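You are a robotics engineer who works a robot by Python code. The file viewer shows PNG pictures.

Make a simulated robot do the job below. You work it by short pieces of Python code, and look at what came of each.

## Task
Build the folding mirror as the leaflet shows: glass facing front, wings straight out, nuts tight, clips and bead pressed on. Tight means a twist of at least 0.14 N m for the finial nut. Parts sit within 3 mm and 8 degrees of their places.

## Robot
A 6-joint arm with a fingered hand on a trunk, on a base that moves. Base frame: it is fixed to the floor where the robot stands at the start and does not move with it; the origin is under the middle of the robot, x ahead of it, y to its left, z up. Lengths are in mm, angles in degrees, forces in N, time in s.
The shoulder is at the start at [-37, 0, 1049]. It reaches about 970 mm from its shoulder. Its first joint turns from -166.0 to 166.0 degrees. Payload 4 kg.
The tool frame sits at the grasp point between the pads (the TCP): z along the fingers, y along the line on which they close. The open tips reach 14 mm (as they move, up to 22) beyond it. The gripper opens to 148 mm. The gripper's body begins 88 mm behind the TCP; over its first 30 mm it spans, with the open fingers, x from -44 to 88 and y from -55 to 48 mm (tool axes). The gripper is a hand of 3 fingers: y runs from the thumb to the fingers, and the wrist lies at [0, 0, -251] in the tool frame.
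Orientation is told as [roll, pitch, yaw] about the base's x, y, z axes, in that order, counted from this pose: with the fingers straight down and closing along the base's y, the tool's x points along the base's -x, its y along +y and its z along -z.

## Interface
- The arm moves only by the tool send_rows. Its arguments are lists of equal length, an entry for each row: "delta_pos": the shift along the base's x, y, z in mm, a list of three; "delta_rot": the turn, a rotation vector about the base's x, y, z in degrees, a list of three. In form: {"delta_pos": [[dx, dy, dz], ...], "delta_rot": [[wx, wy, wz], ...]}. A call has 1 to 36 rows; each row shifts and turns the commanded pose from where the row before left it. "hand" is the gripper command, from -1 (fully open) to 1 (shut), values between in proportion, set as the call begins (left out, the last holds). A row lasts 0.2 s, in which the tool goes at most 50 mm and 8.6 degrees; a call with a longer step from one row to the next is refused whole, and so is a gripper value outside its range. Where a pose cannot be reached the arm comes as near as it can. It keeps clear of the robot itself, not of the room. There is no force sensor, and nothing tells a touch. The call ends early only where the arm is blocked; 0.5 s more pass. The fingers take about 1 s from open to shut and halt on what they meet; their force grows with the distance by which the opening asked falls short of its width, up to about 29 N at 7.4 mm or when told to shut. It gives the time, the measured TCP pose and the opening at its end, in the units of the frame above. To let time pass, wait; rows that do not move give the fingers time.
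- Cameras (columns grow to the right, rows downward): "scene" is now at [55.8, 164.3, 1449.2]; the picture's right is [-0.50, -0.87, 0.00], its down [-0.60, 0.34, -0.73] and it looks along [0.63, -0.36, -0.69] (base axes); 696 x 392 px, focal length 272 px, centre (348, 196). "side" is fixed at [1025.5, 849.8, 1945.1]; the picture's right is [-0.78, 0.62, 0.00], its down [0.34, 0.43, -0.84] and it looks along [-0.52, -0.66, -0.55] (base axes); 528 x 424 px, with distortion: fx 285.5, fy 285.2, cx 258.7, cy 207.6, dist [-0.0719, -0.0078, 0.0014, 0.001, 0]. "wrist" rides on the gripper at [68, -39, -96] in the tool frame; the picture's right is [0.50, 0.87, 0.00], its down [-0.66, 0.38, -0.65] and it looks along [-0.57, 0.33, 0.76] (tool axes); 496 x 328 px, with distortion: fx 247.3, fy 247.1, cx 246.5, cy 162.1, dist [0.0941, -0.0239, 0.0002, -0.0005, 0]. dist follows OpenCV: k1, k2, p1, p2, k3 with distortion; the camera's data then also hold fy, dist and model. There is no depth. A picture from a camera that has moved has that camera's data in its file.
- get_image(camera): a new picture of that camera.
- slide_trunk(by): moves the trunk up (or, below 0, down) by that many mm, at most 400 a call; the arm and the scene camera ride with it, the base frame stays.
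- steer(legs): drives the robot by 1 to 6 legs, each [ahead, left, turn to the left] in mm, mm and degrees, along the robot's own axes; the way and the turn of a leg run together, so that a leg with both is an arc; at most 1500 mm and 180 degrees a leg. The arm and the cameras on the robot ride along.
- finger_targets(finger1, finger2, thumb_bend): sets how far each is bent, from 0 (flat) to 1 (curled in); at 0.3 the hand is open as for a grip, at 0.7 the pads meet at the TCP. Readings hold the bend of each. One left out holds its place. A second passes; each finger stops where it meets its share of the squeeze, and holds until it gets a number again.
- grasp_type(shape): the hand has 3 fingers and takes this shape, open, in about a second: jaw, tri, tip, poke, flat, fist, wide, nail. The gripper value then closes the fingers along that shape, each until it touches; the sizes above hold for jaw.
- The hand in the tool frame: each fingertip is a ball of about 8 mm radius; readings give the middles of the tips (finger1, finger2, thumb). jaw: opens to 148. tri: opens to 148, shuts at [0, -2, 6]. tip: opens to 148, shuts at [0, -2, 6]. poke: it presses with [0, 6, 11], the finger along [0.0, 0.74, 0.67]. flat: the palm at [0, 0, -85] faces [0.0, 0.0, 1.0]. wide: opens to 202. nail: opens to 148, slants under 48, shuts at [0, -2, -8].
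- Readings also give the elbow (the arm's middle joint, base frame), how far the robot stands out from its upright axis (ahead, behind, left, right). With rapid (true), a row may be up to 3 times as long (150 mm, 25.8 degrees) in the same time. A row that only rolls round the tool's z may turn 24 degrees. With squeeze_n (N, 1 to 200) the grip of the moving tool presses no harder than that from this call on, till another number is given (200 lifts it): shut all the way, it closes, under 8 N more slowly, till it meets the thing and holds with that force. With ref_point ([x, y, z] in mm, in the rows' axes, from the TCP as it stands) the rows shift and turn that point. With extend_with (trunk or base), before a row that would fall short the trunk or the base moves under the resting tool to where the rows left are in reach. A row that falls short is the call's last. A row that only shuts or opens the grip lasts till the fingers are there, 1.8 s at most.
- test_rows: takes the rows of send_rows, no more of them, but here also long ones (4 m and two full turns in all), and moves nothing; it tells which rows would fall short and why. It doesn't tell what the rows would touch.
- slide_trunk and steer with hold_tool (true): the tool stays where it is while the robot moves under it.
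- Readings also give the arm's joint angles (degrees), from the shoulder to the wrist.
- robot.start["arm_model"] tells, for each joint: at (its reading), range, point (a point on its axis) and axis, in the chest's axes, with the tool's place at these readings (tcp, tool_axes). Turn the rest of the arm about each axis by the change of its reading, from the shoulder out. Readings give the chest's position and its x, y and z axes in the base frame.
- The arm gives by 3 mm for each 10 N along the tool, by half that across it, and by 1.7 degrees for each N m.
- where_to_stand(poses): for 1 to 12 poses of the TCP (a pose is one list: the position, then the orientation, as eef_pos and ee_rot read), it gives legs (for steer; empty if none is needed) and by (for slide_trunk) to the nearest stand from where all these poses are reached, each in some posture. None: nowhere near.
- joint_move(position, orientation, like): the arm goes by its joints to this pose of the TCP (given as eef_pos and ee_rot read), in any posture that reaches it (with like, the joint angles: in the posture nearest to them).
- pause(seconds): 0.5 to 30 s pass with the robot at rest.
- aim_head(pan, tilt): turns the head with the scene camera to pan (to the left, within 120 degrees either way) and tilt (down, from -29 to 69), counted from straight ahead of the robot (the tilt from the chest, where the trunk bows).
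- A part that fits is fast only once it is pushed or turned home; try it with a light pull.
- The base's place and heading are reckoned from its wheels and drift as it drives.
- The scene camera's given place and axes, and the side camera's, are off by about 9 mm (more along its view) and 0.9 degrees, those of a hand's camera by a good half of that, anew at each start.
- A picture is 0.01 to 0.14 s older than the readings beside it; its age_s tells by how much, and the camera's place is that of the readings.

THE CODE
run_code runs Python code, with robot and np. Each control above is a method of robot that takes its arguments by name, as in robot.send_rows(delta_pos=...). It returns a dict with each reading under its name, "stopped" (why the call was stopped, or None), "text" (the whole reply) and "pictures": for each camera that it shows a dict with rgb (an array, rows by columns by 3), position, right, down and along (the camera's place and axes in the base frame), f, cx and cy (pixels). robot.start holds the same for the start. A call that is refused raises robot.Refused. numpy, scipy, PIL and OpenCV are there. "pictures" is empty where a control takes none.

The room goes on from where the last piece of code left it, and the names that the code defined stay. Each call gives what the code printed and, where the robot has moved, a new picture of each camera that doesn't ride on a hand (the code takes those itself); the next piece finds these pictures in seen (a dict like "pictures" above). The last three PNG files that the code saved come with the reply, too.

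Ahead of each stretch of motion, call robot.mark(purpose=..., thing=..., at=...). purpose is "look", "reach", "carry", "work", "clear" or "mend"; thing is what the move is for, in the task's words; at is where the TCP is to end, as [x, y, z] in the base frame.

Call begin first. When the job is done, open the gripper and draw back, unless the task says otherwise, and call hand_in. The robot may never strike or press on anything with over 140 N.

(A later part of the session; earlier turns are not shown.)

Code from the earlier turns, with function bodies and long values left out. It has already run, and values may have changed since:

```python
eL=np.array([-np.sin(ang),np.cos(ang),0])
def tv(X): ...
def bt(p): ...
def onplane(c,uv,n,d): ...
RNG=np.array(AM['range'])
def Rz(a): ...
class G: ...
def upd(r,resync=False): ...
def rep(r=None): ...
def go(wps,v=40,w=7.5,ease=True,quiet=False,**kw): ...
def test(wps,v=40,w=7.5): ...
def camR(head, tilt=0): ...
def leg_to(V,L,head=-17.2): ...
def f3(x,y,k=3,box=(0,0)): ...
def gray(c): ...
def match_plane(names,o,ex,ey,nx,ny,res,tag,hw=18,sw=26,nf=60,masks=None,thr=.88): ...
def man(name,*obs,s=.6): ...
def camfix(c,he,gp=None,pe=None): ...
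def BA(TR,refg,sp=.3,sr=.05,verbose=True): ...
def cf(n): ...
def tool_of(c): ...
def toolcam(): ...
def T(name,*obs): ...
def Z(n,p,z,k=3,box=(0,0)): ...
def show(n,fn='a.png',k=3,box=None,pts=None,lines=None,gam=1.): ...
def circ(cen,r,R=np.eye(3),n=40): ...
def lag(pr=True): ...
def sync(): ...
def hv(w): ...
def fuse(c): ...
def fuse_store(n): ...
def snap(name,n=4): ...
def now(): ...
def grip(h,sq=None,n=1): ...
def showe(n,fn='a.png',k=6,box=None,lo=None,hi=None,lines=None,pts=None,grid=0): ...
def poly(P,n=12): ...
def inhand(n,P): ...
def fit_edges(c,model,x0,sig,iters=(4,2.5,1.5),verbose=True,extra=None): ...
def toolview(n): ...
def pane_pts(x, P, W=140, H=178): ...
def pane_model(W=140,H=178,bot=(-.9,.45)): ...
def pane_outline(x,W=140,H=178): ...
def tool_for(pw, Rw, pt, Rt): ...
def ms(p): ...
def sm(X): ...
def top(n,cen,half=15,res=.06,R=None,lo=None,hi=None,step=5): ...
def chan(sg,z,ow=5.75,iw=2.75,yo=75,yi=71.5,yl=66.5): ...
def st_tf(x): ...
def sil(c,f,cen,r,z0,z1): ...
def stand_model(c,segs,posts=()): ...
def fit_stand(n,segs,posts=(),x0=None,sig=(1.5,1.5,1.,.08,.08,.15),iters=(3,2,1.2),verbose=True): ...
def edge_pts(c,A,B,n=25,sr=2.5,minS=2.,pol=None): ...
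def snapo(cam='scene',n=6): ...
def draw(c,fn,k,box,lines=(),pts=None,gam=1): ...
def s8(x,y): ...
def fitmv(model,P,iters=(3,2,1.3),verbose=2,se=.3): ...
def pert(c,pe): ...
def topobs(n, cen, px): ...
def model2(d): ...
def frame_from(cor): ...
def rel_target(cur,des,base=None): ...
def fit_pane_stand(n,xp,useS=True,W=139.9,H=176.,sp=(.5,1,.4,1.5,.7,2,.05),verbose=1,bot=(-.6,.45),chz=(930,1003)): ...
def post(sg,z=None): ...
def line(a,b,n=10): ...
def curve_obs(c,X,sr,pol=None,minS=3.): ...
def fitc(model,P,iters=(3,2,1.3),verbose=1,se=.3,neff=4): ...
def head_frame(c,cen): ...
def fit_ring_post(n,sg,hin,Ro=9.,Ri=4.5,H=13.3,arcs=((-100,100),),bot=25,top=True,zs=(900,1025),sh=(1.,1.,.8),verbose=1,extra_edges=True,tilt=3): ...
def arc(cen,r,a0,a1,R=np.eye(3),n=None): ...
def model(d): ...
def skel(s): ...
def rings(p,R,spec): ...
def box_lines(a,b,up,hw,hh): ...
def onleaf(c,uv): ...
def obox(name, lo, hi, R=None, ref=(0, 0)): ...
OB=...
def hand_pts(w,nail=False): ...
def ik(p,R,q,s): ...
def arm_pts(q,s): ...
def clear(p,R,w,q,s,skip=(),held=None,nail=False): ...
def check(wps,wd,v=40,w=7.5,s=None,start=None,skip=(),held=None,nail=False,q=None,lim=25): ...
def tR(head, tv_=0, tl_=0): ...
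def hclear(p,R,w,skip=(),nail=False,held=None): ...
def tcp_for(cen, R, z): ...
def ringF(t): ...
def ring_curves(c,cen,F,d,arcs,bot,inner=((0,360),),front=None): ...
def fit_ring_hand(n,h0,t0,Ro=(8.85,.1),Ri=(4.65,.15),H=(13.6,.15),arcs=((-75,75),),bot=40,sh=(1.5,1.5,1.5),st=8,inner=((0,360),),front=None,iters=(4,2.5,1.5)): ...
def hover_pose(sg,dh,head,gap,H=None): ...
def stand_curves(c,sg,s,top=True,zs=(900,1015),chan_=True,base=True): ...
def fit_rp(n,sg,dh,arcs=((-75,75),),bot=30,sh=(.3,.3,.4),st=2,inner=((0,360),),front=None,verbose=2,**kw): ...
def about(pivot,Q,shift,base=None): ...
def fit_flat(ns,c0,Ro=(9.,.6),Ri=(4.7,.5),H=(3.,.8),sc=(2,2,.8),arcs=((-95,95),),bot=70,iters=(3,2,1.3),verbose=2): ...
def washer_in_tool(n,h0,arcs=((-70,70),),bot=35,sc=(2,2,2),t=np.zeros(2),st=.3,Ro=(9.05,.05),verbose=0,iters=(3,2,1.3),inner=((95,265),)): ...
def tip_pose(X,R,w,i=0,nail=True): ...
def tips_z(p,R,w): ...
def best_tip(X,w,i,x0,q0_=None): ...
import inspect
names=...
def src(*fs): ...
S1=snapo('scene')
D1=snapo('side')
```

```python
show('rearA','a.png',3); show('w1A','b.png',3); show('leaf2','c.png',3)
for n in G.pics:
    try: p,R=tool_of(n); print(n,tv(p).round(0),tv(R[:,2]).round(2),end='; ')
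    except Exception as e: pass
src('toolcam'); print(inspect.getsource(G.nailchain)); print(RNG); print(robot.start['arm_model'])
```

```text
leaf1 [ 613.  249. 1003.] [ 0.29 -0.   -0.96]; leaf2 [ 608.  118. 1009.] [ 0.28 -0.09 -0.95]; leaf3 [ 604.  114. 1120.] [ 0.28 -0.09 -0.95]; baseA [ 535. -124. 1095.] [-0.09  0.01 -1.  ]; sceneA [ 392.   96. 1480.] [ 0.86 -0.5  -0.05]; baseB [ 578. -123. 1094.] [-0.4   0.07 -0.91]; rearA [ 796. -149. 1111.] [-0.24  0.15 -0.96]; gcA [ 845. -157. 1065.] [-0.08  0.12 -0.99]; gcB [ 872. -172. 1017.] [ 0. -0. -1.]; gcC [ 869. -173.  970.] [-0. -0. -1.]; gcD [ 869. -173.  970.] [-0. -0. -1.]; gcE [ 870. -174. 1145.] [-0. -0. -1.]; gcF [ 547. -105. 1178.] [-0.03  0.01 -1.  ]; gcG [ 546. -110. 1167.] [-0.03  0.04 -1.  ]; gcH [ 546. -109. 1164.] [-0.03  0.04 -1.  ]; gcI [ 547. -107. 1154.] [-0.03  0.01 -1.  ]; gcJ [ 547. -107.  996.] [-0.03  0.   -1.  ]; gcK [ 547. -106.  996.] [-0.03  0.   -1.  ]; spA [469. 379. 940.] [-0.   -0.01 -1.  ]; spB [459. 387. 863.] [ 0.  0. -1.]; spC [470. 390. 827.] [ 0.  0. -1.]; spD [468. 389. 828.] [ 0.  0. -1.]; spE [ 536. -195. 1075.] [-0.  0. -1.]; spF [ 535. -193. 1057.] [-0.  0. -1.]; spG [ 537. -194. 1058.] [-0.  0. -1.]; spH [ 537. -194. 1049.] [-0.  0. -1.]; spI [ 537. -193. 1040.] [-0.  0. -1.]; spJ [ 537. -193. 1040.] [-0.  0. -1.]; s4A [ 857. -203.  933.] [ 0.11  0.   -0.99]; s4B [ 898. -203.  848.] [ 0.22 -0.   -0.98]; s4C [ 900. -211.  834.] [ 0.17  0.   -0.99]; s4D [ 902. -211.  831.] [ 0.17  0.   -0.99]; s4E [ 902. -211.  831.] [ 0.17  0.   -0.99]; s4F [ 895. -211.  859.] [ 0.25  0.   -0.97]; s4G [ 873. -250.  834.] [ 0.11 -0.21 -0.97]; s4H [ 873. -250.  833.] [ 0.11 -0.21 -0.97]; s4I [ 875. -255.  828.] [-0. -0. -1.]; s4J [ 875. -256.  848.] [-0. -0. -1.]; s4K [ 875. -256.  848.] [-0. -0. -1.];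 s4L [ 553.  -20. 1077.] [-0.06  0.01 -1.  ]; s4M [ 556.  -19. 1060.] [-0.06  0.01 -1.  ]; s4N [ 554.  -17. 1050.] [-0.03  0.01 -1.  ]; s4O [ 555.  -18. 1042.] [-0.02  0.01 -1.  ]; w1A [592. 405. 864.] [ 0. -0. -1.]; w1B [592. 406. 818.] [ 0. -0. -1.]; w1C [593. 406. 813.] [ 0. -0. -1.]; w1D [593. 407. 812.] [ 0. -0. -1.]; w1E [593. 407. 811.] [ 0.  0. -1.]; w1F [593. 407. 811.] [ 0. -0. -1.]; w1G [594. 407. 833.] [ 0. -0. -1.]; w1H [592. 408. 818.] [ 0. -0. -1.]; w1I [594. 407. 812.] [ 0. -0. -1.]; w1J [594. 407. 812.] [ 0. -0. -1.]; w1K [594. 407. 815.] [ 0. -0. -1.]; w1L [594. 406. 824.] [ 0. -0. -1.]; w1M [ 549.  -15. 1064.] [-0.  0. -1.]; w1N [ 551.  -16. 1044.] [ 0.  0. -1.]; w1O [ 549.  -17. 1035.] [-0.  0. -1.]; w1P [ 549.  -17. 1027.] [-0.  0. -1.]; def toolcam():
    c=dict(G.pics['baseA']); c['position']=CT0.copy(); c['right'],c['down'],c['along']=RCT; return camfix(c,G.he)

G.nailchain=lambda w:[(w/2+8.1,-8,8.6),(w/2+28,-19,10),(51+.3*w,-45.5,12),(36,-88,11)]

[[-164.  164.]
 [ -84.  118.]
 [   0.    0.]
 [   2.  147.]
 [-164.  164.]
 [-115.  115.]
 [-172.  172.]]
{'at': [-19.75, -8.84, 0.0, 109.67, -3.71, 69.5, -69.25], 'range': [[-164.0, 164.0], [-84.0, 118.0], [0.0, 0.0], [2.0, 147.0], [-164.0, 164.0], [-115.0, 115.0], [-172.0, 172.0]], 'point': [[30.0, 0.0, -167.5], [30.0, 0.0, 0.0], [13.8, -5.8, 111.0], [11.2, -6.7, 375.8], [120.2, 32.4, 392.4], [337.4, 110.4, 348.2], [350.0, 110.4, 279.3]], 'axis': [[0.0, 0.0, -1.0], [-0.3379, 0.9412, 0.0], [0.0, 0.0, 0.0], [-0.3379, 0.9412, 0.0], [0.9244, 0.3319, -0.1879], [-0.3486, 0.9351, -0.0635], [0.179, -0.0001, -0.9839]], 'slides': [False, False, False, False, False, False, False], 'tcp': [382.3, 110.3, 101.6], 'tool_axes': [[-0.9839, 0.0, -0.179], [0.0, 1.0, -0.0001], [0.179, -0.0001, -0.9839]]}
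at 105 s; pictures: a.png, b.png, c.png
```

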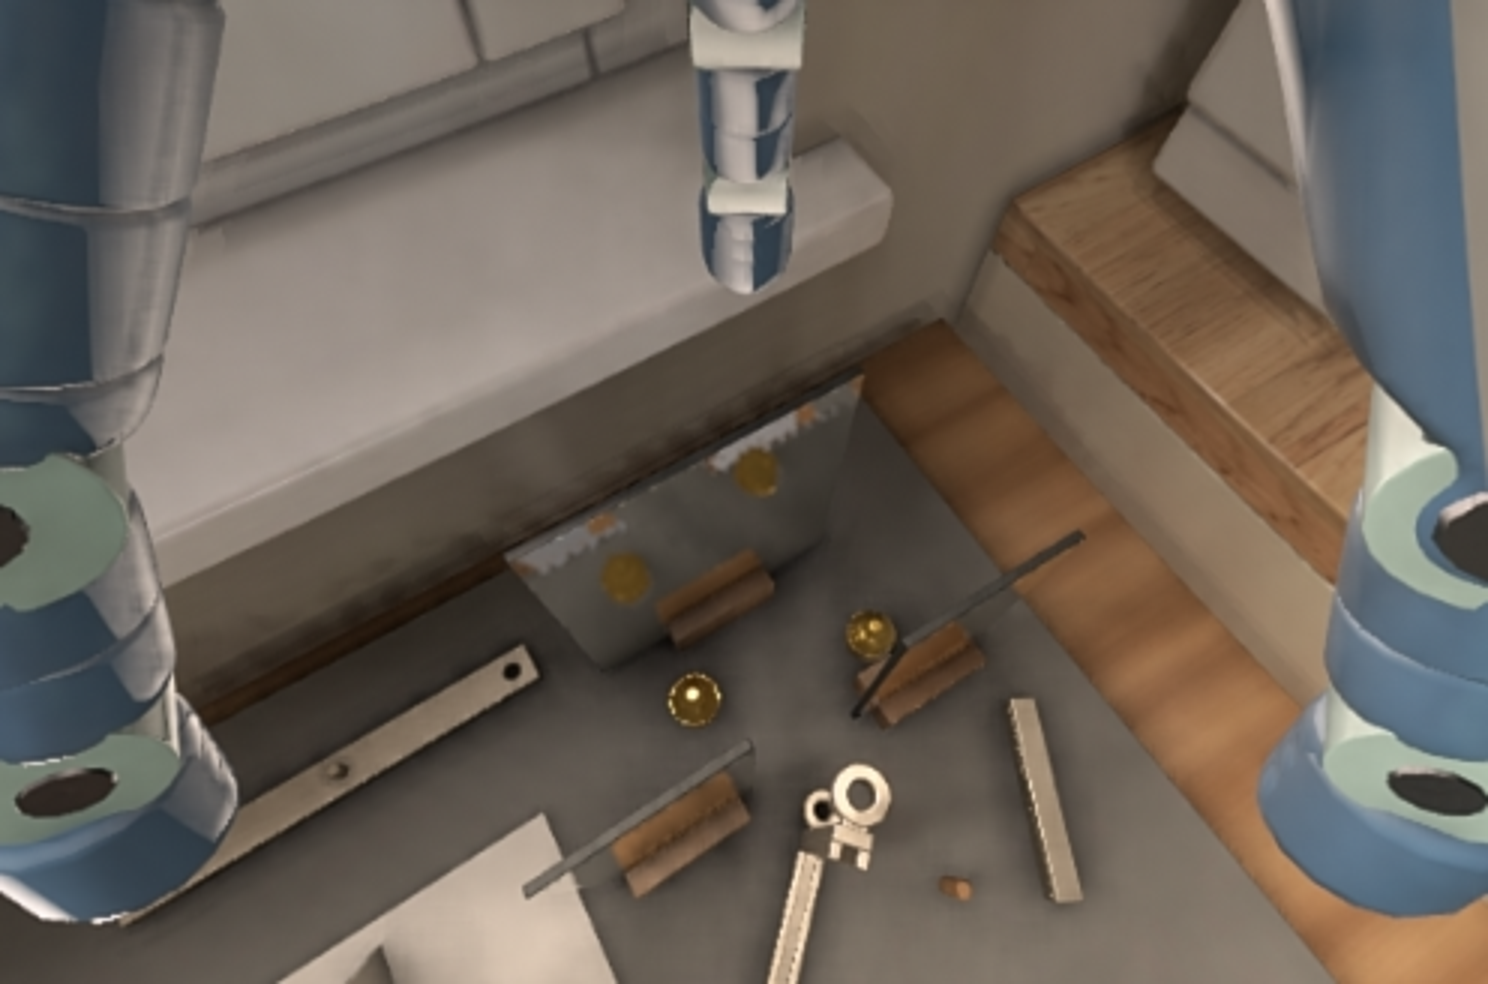

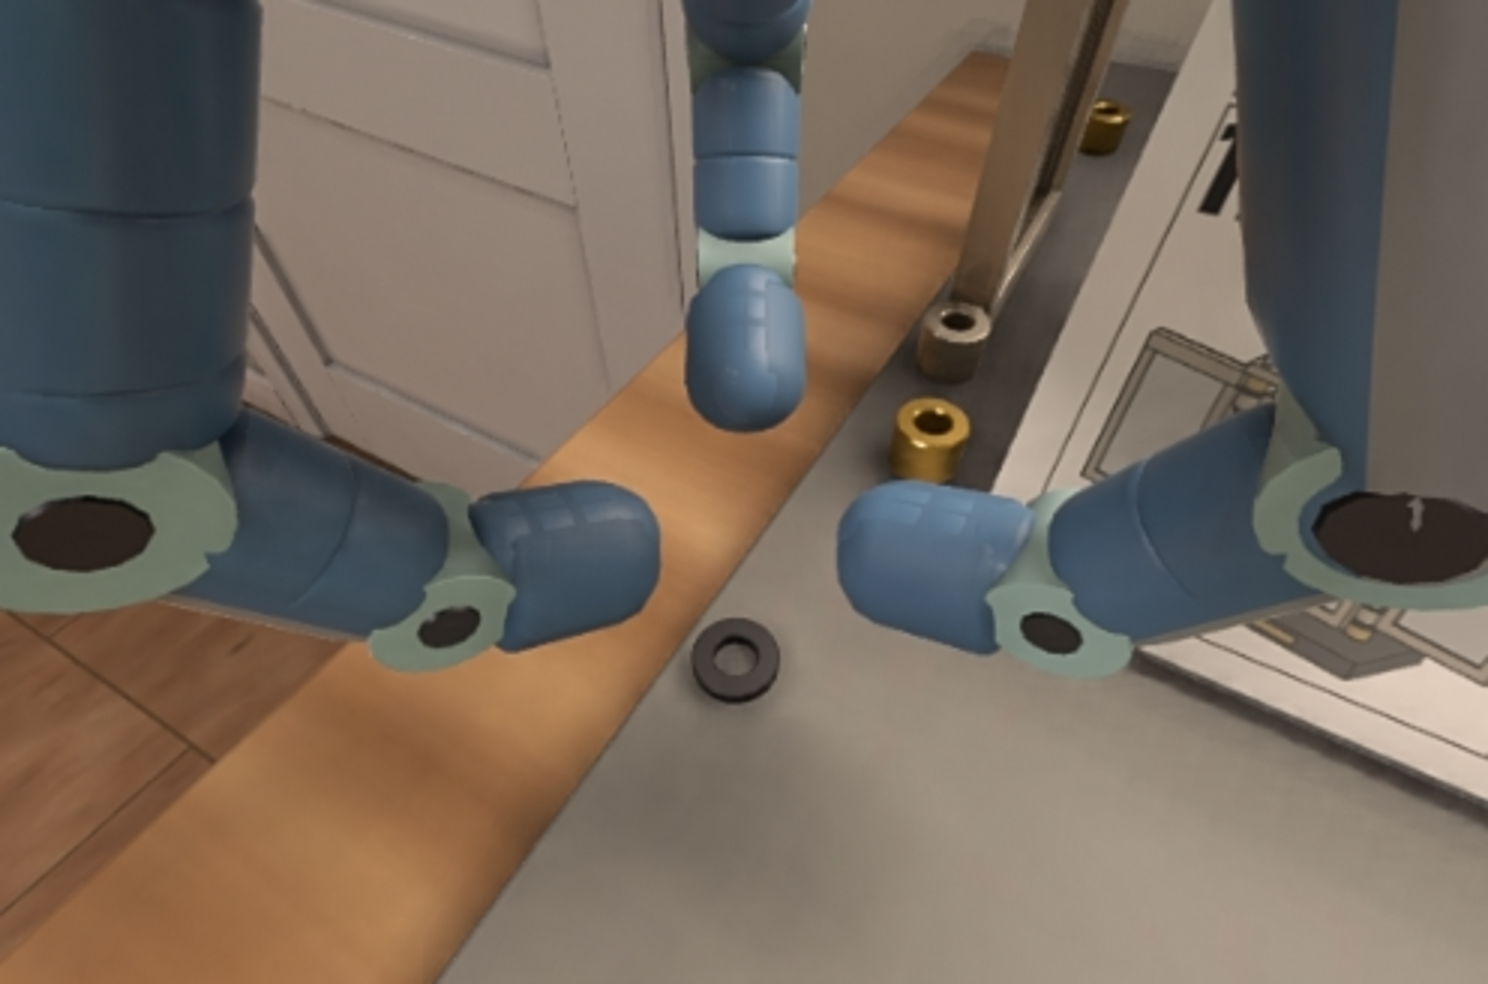

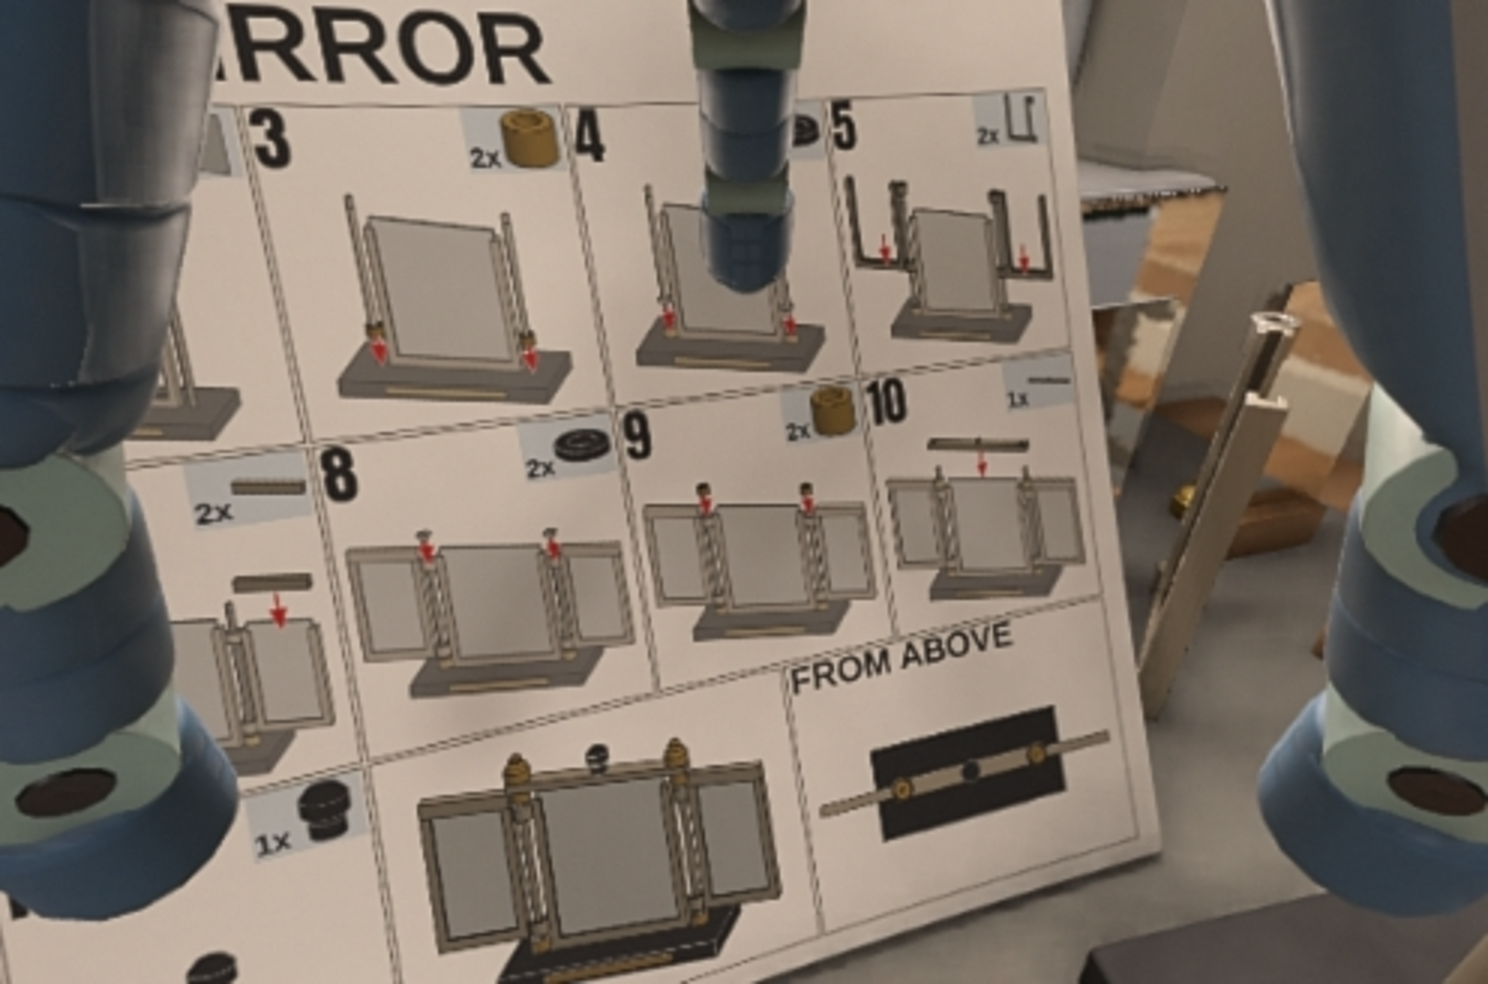

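```python
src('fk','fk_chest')
def simS(V,L,head=-17.6,s0=None):
    s0=s0 or G.s; x,y,h=s0['robot x, y, heading']; Q=Rz(head-h); t=bt((V,L,0))
    s=dict(s0); s['chest position']=(Q@(np.array(s0['chest position'])-[x,y,0])+t).tolist(); s['chest axes']=(np.array(s0['chest axes'])@Q.T).tolist(); s['robot x, y, heading']=[t[0],t[1],head]
    return s
def bestgrasp(X,s,w=29,nail=True,heads=range(-150,151,15),skip=('mat',),tilt=(0,0),n=3):
    out=[]
    for hd in heads:
        R=tR(hd,*tilt); p=bt(X); 
        sh=np.array(s['chest position']); d=p-sh; az=np.degrees(np.arctan2(d[1],d[0]))-s['robot x, y, heading'][2]
        q,e=ik(p,R,[-az,40,0,80,0,50,-hd-60+az],s)
        if e>1 or np.any(q<RNG[:,0]-1e-6) or np.any(q>RNG[:,1]+1e-6): continue
        cl=clear(p,R,w,q,s,skip=skip,nail=nail); out.append((cl[0][0],hd,cl[:3],q.round(0).tolist()))
    out.sort(key=lambda x:-x[0]); return out[:n]
for st in [(265,-20),(305,100),(305,200),(305,300),(305,400),(305,500),(400,620),(500,650),(600,680)]:
    s=simS(*st)
    print('stand',st)
    for nm,X in [('wash3',(873,285,812)),('wash2',(911,343,812)),('sp3',(868.6,401,828)),('clip1',(855,205,825))]:
        b=bestgrasp(X,s,n=1,heads=range(-120,121,30))
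        print('   ',nm,b)
```

```text
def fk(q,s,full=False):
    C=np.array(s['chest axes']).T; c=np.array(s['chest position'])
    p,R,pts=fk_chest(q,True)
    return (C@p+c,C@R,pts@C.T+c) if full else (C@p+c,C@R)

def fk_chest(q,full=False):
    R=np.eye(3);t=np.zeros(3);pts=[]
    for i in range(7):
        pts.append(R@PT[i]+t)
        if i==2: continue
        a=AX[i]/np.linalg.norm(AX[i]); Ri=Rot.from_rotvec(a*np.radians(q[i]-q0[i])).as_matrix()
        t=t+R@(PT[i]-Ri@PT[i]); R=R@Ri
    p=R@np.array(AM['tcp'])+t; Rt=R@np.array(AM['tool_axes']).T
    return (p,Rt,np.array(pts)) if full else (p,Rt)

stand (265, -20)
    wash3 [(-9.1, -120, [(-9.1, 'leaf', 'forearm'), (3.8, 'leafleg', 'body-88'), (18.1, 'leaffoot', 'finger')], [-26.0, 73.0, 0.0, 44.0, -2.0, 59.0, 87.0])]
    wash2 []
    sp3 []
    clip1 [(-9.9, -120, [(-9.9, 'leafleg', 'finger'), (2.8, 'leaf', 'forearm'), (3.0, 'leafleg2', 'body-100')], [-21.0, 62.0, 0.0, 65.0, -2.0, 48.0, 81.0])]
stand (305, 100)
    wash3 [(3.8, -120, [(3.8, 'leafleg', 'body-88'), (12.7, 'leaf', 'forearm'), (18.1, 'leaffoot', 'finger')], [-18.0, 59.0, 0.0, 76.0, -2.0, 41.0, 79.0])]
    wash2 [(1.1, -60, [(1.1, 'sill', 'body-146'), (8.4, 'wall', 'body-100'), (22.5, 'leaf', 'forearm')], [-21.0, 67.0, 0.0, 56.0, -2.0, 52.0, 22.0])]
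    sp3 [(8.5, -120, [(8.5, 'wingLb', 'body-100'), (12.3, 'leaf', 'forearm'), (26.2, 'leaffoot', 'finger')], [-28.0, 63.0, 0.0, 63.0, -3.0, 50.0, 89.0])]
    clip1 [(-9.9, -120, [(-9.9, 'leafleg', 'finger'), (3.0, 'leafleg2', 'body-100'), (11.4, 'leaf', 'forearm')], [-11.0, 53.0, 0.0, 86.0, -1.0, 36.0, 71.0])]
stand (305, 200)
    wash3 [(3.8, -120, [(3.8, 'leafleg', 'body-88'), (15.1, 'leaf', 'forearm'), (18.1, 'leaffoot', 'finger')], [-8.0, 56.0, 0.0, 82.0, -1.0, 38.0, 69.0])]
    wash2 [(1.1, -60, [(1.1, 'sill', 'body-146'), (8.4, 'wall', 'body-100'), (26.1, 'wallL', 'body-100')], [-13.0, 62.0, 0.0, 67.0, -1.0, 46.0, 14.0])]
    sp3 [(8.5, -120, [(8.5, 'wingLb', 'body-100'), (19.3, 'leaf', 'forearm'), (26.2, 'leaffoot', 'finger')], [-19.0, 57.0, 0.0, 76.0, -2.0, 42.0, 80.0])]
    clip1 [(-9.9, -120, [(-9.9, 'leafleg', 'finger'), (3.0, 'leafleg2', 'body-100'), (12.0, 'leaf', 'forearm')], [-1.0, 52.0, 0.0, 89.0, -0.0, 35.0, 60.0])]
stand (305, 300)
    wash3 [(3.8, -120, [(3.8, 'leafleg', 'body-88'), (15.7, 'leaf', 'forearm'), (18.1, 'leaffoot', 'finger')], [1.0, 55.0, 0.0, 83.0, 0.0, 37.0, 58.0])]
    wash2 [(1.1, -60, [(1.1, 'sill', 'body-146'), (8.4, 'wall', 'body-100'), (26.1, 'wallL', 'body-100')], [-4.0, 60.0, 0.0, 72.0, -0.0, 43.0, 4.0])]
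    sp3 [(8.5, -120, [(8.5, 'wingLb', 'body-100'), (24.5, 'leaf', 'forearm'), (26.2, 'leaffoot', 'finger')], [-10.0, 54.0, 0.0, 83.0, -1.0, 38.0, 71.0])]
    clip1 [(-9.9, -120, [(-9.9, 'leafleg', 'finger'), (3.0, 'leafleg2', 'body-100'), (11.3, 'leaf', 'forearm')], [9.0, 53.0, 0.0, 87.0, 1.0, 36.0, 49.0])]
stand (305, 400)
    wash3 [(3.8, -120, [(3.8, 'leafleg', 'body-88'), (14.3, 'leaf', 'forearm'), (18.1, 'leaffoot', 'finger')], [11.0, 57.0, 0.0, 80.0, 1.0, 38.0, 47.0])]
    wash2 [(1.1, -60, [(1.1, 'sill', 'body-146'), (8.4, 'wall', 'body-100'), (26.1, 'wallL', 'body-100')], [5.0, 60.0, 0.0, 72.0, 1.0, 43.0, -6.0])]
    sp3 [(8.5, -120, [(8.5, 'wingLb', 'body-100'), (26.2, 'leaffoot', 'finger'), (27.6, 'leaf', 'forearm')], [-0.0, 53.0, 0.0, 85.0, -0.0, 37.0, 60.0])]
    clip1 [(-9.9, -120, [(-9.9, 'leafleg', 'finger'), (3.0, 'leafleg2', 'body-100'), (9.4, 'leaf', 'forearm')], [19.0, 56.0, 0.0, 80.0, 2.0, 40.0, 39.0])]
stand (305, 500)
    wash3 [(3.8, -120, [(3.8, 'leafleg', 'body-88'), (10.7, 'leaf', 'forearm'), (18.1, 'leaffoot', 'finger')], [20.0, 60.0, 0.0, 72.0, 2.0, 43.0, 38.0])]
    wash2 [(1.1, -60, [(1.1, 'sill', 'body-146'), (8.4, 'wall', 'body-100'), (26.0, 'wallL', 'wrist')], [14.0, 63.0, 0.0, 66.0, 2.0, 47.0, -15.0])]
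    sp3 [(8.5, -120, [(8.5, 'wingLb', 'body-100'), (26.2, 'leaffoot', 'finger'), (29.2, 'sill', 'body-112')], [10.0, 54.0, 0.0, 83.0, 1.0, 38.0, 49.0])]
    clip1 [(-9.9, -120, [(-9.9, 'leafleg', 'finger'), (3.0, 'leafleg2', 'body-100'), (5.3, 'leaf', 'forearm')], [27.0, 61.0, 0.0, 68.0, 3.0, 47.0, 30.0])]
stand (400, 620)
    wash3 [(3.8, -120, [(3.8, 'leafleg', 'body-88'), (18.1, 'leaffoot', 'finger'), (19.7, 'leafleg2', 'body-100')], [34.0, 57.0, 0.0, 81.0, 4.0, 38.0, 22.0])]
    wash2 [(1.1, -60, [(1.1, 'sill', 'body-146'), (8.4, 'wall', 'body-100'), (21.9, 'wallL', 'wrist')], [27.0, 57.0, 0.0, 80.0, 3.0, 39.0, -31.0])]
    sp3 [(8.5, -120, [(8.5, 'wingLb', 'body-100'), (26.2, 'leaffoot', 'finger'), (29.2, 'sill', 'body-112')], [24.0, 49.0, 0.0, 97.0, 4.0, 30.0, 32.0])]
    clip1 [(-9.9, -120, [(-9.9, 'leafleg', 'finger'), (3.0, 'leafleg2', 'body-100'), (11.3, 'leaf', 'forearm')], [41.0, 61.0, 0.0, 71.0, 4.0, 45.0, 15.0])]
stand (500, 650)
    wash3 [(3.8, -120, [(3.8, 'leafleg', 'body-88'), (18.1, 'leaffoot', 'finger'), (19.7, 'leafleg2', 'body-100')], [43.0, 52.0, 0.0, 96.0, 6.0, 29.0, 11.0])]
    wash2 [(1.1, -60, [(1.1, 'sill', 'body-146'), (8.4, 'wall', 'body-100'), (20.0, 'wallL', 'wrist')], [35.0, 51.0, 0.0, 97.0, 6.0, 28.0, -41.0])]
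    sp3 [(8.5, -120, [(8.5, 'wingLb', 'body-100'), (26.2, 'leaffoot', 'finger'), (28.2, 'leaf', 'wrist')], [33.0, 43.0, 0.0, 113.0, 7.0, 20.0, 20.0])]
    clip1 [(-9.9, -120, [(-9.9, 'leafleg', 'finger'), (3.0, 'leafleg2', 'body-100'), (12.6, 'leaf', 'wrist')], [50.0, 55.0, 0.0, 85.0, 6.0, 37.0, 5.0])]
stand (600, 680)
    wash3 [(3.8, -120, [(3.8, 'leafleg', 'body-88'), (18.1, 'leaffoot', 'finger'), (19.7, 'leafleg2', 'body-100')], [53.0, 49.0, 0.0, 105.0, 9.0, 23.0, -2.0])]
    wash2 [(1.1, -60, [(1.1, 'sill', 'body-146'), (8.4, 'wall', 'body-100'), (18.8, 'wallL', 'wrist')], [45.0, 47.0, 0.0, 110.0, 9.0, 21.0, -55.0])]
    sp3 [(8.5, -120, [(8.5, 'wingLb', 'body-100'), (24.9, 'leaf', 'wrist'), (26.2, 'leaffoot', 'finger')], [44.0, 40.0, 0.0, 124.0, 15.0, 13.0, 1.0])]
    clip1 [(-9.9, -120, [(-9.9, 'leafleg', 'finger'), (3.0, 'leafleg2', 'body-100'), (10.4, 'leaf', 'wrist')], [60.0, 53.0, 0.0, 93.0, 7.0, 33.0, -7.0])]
at 105 s; pictures: none, as the robot has not moved
```

```python
sync()
p0=tv(G.p)
wps=[(bt((p0[0],p0[1],1080)),None,25),(bt((600,10,1130)),camR(-20)),(bt((838,165,1140)),camR(-88))]
check(wps,29,nail=True); test(wps)
print(leg_to(290,150,-17.6), G.grp, robot.start['stands out'])
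# where is the chest front?
D=camfix(D1,G.hd)
draw(D,'a.png',6,(190,170,320,330),lines=[line(bt((432,-380,810)),bt((432,470,810))),circ(bt((265,-20,812)),110),circ(bt((265,-20,880)),110),circ(bt((265,-20,0)),260)])
```

```text
true [ 549.47  -17.42 1027.44] lag [-0.98 -0.04  0.95] rot lag [0.15 0.   0.27]
   mirror:-4.1 finger@[549.0, -17.0, 1027.0]
   q end [-19.  35.   0.  63.  -2.  78.  46.]
15 every row is in reach
fingertips at the last pose, as now bent (base frame): [[872.0, -84.0, 1148.0], [845.0, -111.0, 1148.0], [835.0, -74.0, 1148.0]]
[23.74725517386438, 172.80579880152823, 0.0] 1 [410.0, 309.0, 361.0, 260.0]
at 105 s; pictures: scene, side, a.png
```

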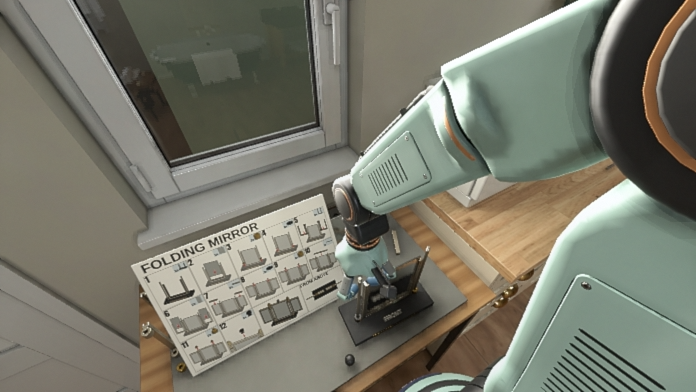

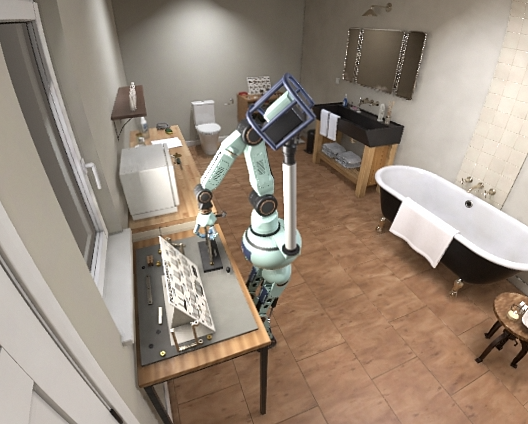

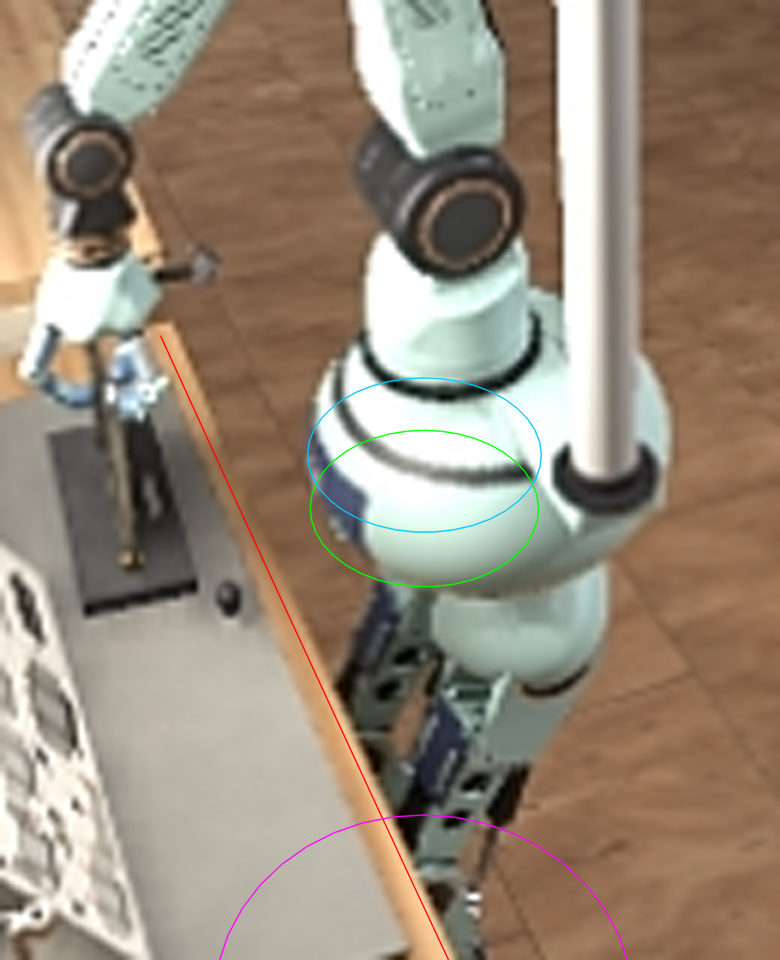

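```python
robot.mark(purpose='reach',thing='washer',at=bt((873,285,812)).round(0).tolist())
go(wps,hand=hv(29))
r=upd(robot.steer(legs=[leg_to(288,150,-17.6)]),True); rep(); print(r['text'])
G.grp=2
snap('w3A'); show('w3A','a.png',3,pts=[bt((873,285,815)),bt((911,343,815)),bt((850,157,825)),bt((861,252,825)),bt((890,-64.5,825.5)),bt((910.6,-146.2,815.5))])
```

```text
t 108.6 stop None | tcp [ 839.06  163.22 1138.8 ] cmd [ 838.  165. 1140.] rot [0.0, 0.0, -135.2] w 28.3 q [-18.5, 35.7, 0.0, 62.0, -1.6, 77.9, 46.4]
t 110.8 stop None | tcp [ 863.38  336.25 1139.2 ] cmd [ 863.38  336.25 1139.2 ] rot [0.0, 0.0, -134.9] w 28.3 q [-18.5, 35.7, 0.0, 62.1, -1.6, 77.9, 46.3]
t: 110.8
eef_pos: [924.2, 65.9, 1139.2]
ee_rot: [0.0, 0.0, -134.9]
gripper_width: 28.3
shape: nail
bend: [0.67, 0.67, 0.56]
fingertips: [[19.6, 11.4, -8.2], [-18.4, 11.3, -7.7], [0.3, -21.7, -7.7]]
joint angles: [-18.5, 35.7, 0.0, 62.1, -1.6, 77.9, 46.3]
elbow: [579.8, 57.5, 1427.8]
trunk travel left (down, up): [-310.0, 7.0]
robot x, y, heading: [321.4, 54.6, -17.3]
stands out: [644.0, 260.0, 360.0, 260.0]
chest position: [278.1, 69.8, 1165.8]
chest axes: [[0.9513, -0.2975, -0.0808], [0.2986, 0.9544, 0.0009], [0.0768, -0.025, 0.9967]]
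head pan, tilt: [-29.9, 43.5]
at 111 s; pictures: scene, side, a.png
```

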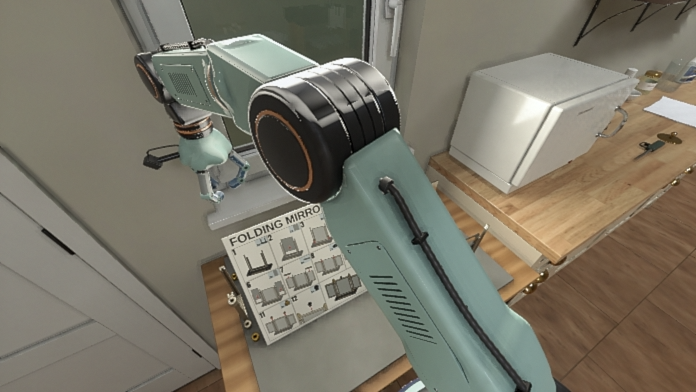

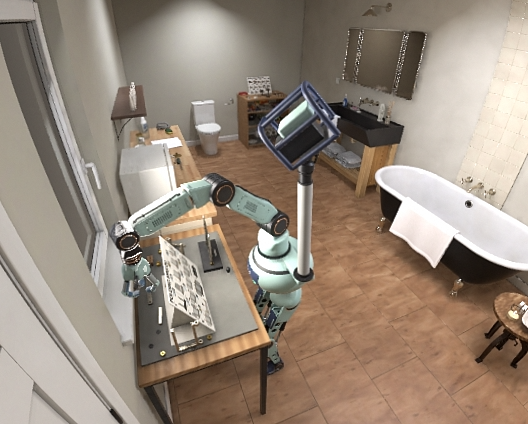

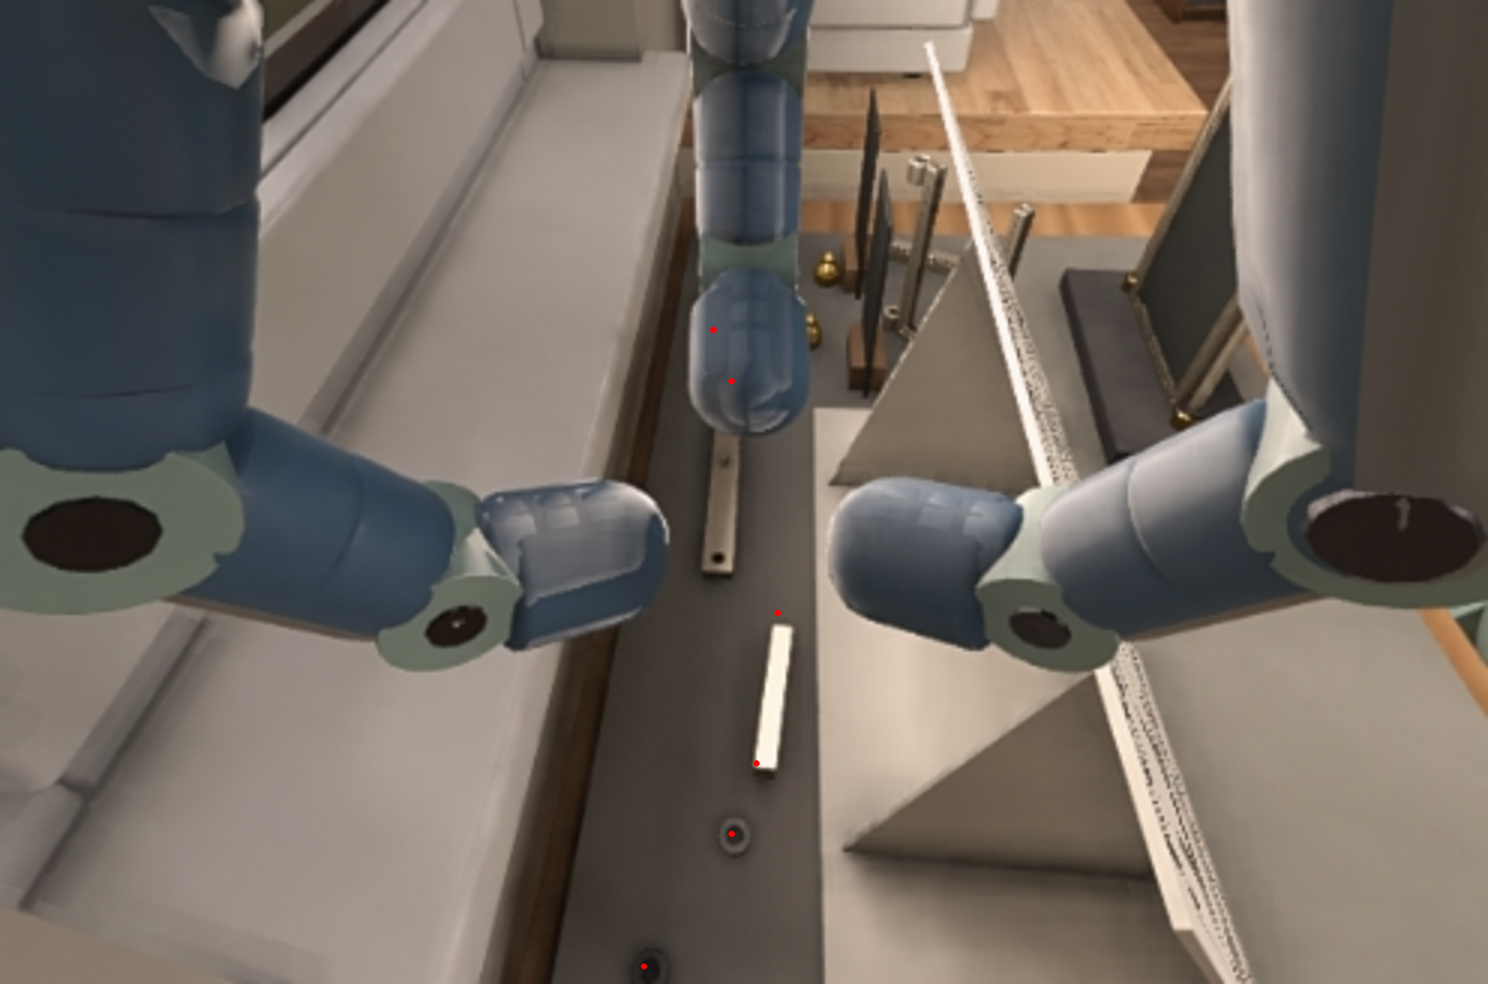

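```python
n='w3A'
for nm,p,z in [('gus1 tip',(845,850),814),('gus1 root',(1150,877),814),('gus2 tip',(833,484),814),('foot corner',(813,408),814),('foot edge',(824,960),814),('wash3',(735,836),815.5),('wash2',(650,967),815.5),('clipA',(783,626),825),('clipB',(766,768),825),('barhole',(718,558),825.5),('peg',(725,462),826),('leaf top far',(929,44),1081),('leaf top near',(1183,928),1081),('mat edge',(553,980),812.3),('mat edge',(613,660),812.3)]:
    print(nm,Z(n,p,z))
def boxlines(name):
    nm,c,R,h=OB[name]; L=[]
    for i in range(3):
        j,k=(i+1)%3,(i+2)%3
        for a in(-1,1):
            for b in(-1,1):
                o=c+R[:,j]*h[j]*a+R[:,k]*h[k]*b; L.append(line(o-R[:,i]*h[i],o+R[:,i]*h[i],20))
    return L
def vis(n,L):
    c=cf(n); out=[]
    for l in L:
        d=l-c['position']; z=d@c['along']; m=(z>10)&(np.abs(d@c['right'])<1.15*z)&(np.abs(d@c['down'])<.8*z)
        if m.sum()>1: out.append(l[m])
    return out
show(n,'a.png',3,lines=vis(n,boxlines('sill')+boxlines('leaf')+boxlines('mbase')),gam=.8)
showe(n,'b.png',7,(140,170,320,328))
```

```text
gus1 tip [814.04 290.21 814.  ]
gus1 root [664.04 294.05 814.  ]
gus2 tip [809.    36.86 814.  ]
foot corner [822.06 -46.32 814.  ]
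foot edge [826.77 337.63 814.  ]
wash3 [870.98 286.26 815.5 ]
wash2 [907.94 343.4  815.5 ]
clipA [846.43 166.61 825.  ]
clipB [855.54 254.52 825.  ]
barhole [890.03 116.39 825.5 ]
peg [890.1  28.4 826. ]
leaf top far [ 781.75  -31.41 1081.  ]
leaf top near [ 787.83  375.23 1081.  ]
mat edge [952.51 348.81 812.3 ]
mat edge [951.17 186.54 812.3 ]
at 111 s; pictures: a.png, b.png
```

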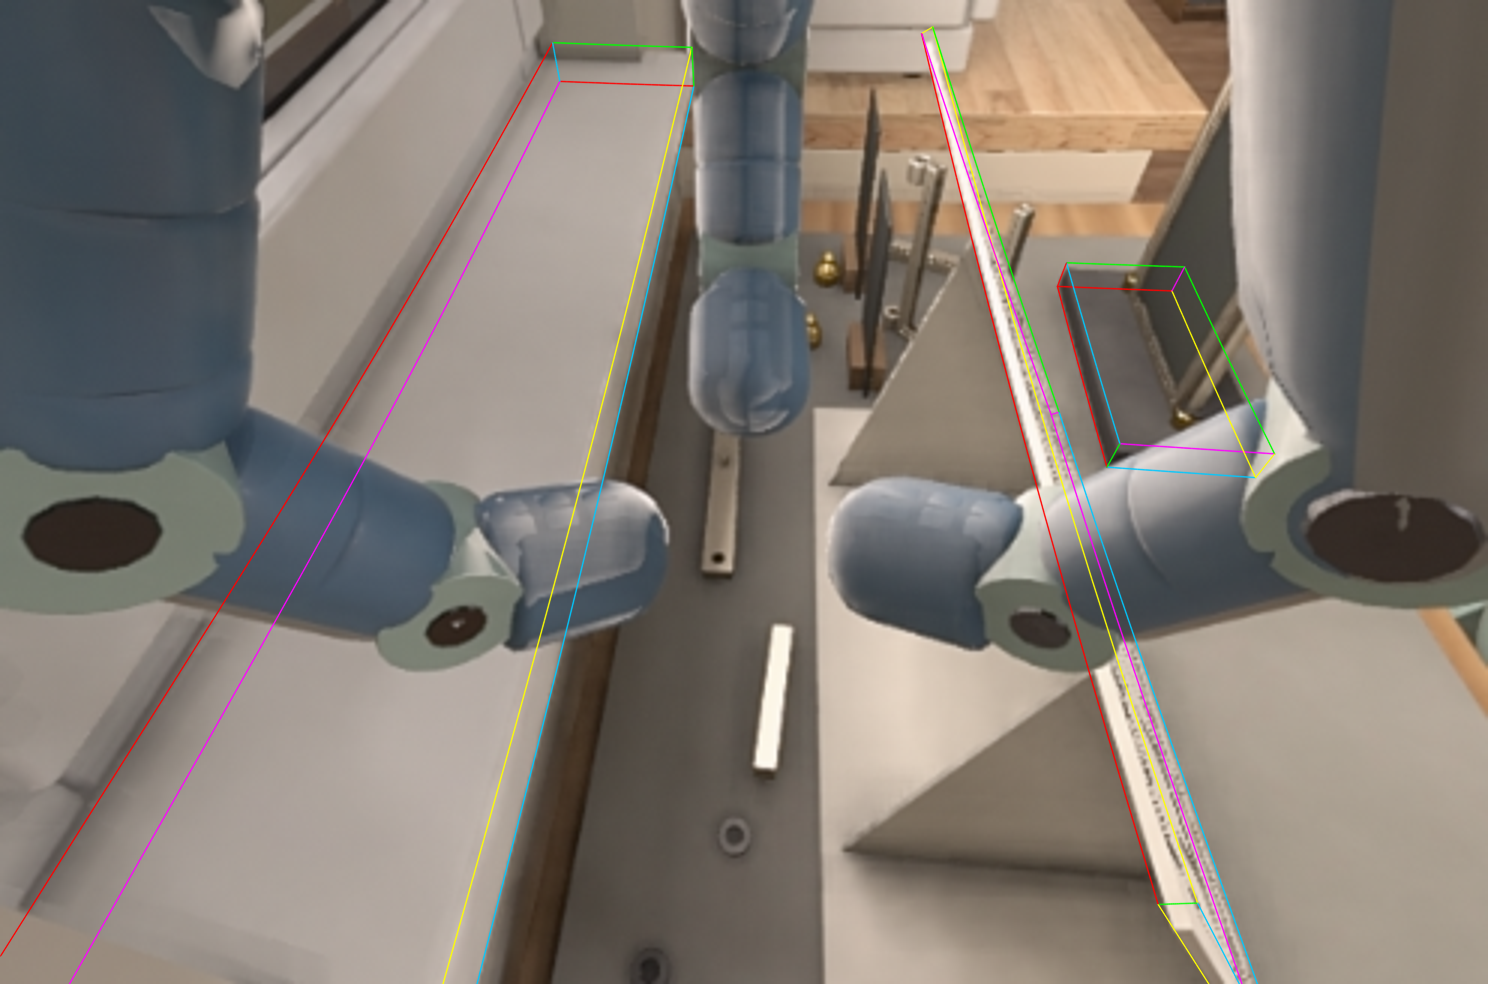

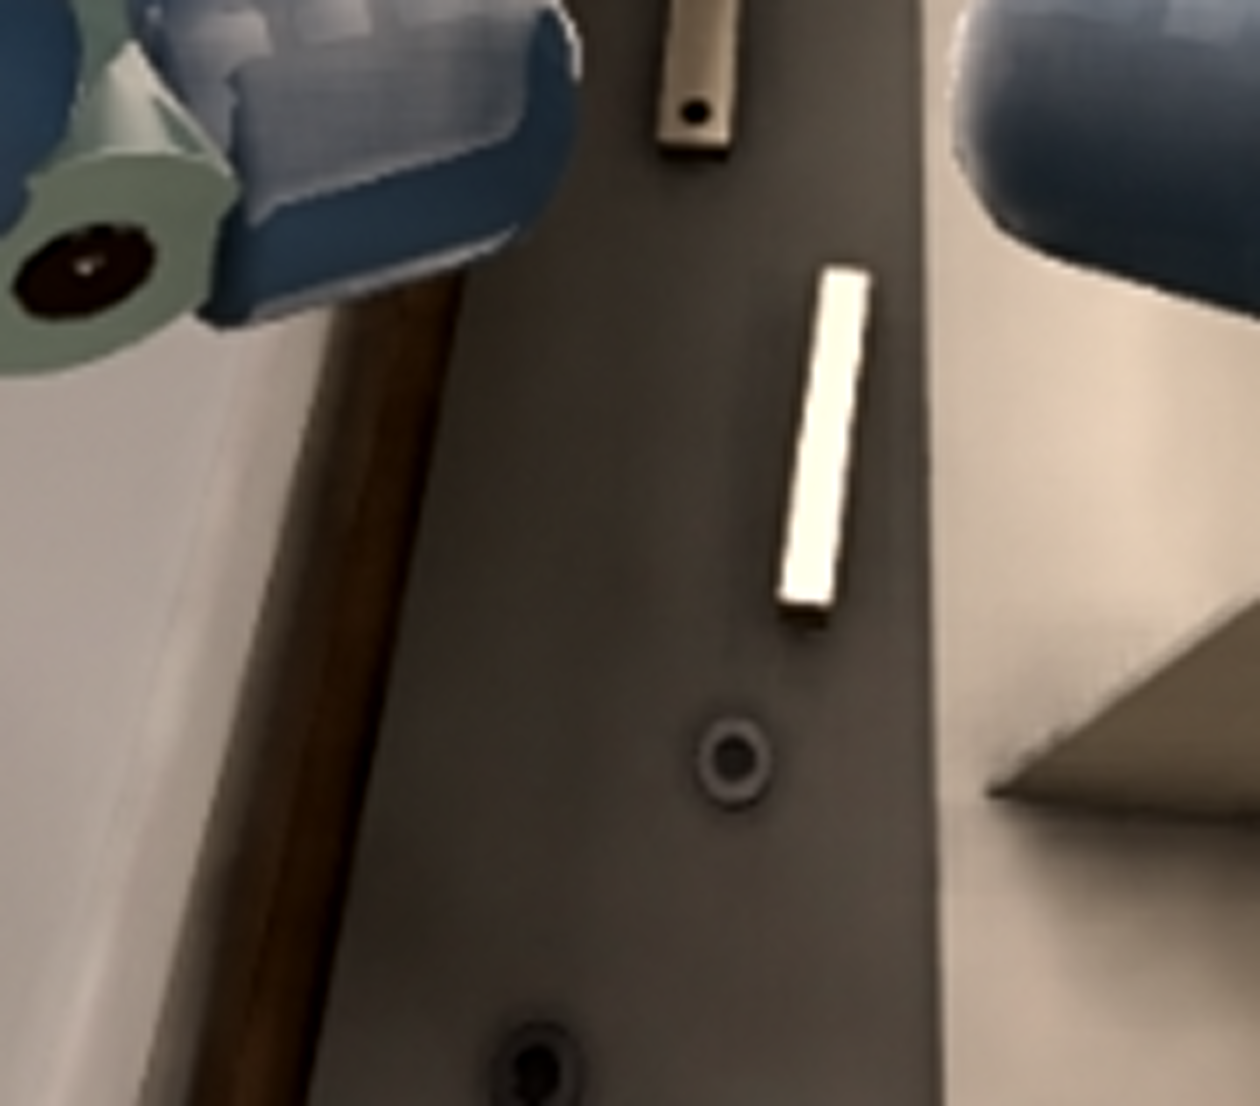

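```python
Xg=tv(onplane(cf('w3A'),f3(975,245),eL,37.)); print('gusset top',Xg)
def slab(name,A,B,hw,hh,up=(0,0,1)):
    A=bt(A);B=bt(B); ex=(B-A)/np.linalg.norm(B-A); ey=np.cross(np.array(up,float),ex); ey/=np.linalg.norm(ey); ez=np.cross(ex,ey)
    return (name,(A+B)/2,np.stack([ex,ey,ez],1),np.array([np.linalg.norm(B-A)/2,hw,hh]))
for k in('leafleg','leafleg2'): OB.pop(k,None)
OB['gus1']=slab('gus1',(814,290.5,814),(Xg[0]+5,291.5,Xg[2]),2,1)
OB['gus2']=slab('gus2',(809,37,814),(Xg[0],38,Xg[2]),2,1)
OB['clip1']=slab('clip1',(846.4,166.6,818.6),(855.5,254.5,818.6),6,6.4)
OB['sp3']=obox('sp3',(859.5,392,812),(877.5,410,826)); OB['sp2']=obox('sp2',(660.5,386.5,812),(678.5,404.5,826))
OB['clip2']=slab('clip2',(662,-236,818.6),(738,-276,818.6),6,6.4)
OB['bead']=obox('bead',(469,32,812),(493,56,840))
for b in bestgrasp((871,286.3,812),G.s,n=8,heads=range(-120,-29,10)): print(b)
print()
for b in bestgrasp((908,343.4,812),G.s,n=4,heads=range(-120,-29,10)): print(b)
```

```text
gusset top [ 750.93   37.   1009.61]
(6.9, -30, [(6.9, 'clip1', 'finger'), (7.3, 'leaffoot', 'finger'), (9.5, 'leaf', 'forearm')], [-13.0, 59.0, 0.0, 74.0, -2.0, 42.0, -16.0])
(5.8, -40, [(5.8, 'leaffoot', 'finger'), (9.5, 'leaf', 'forearm'), (12.6, 'clip1', 'finger')], [-13.0, 59.0, 0.0, 74.0, -2.0, 42.0, -6.0])
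(5.6, -80, [(5.6, 'leaffoot', 'finger'), (6.0, 'clip1', 'finger'), (6.4, 'gus1', 'finger')], [-13.0, 59.0, 0.0, 74.0, -2.0, 42.0, 34.0])
(4.2, -50, [(4.2, 'gus1', 'finger'), (5.0, 'leaffoot', 'finger'), (9.5, 'leaf', 'forearm')], [-13.0, 59.0, 0.0, 74.0, -2.0, 42.0, 4.0])
(0.4, -90, [(0.4, 'clip1', 'finger'), (7.0, 'leaffoot', 'finger'), (9.5, 'leaf', 'forearm')], [-13.0, 59.0, 0.0, 74.0, -2.0, 42.0, 44.0])
(-1.7, -70, [(-1.7, 'gus1', 'finger'), (4.9, 'leaffoot', 'finger'), (9.5, 'leaf', 'forearm')], [-13.0, 59.0, 0.0, 74.0, -2.0, 42.0, 24.0])
(-2.8, -60, [(-2.8, 'gus1', 'finger'), (4.7, 'leaffoot', 'finger'), (9.5, 'leaf', 'forearm')], [-13.0, 59.0, 0.0, 74.0, -2.0, 42.0, 14.0])
(-5.3, -100, [(-5.3, 'clip1', 'finger'), (8.8, 'leaffoot', 'finger'), (9.5, 'leaf', 'forearm')], [-13.0, 59.0, 0.0, 74.0, -2.0, 42.0, 54.0])

(2.2, -70, [(2.2, 'sill', 'body-136'), (11.7, 'wall', 'body-100'), (19.5, 'leaf', 'forearm')], [-17.0, 67.0, 0.0, 57.0, -2.0, 52.0, 28.0])
(2.2, -40, [(2.2, 'sill', 'body-136'), (4.9, 'wall', 'finger'), (17.0, 'wingLb', 'cam')], [-17.0, 67.0, 0.0, 57.0, -2.0, 52.0, -2.0])
(2.1, -80, [(2.1, 'sill', 'body-136'), (6.4, 'wall', 'finger'), (19.5, 'leaf', 'forearm')], [-17.0, 67.0, 0.0, 57.0, -2.0, 52.0, 38.0])
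(2.1, -60, [(2.1, 'sill', 'body-136'), (11.4, 'wall', 'body-100'), (19.5, 'leaf', 'forearm')], [-17.0, 67.0, 0.0, 57.0, -2.0, 52.0, 18.0])
at 111 s; pictures: none, as the robot has not moved
```

```python
sync()
wps=[(bt((875,312,1070)),camR(-66)),(bt((874,298,950)),camR(-54)),(bt((872,289,880)),camR(-38),30),(bt((871,286.3,848)),camR(-35),20)]
check(wps,29,nail=True,lim=40); test(wps)
```

```text
true [ 863.45  335.65 1138.82] lag [ 0.07 -0.59 -0.38] rot lag [ 0.04 -0.03 -0.04]
   leaf:14.1 finger@[875.0, 307.0, 1029.0]; sill:14.8 finger@[873.0, 292.0, 902.0]; gus1:25.2 finger@[871.0, 286.0, 848.0]; clip1:29.2 finger@[871.0, 286.0, 848.0]; wingLb:31.4 cam@[872.0, 290.0, 886.0]; mat:35.1 finger@[871.0, 286.0, 848.0]; wall:37.9 finger@[871.0, 286.0, 848.0]; leaffoot:38.3 finger@[871.0, 286.0, 848.0]
   q end [-13.  55.   0.  76.  -2.  44. -11.]
12 every row is in reach
fingertips at the last pose, as now bent (base frame): [[925.0, 37.0, 856.0], [930.0, -1.0, 856.0], [895.0, 13.0, 856.0]]
at 111 s; pictures: scene, side
```

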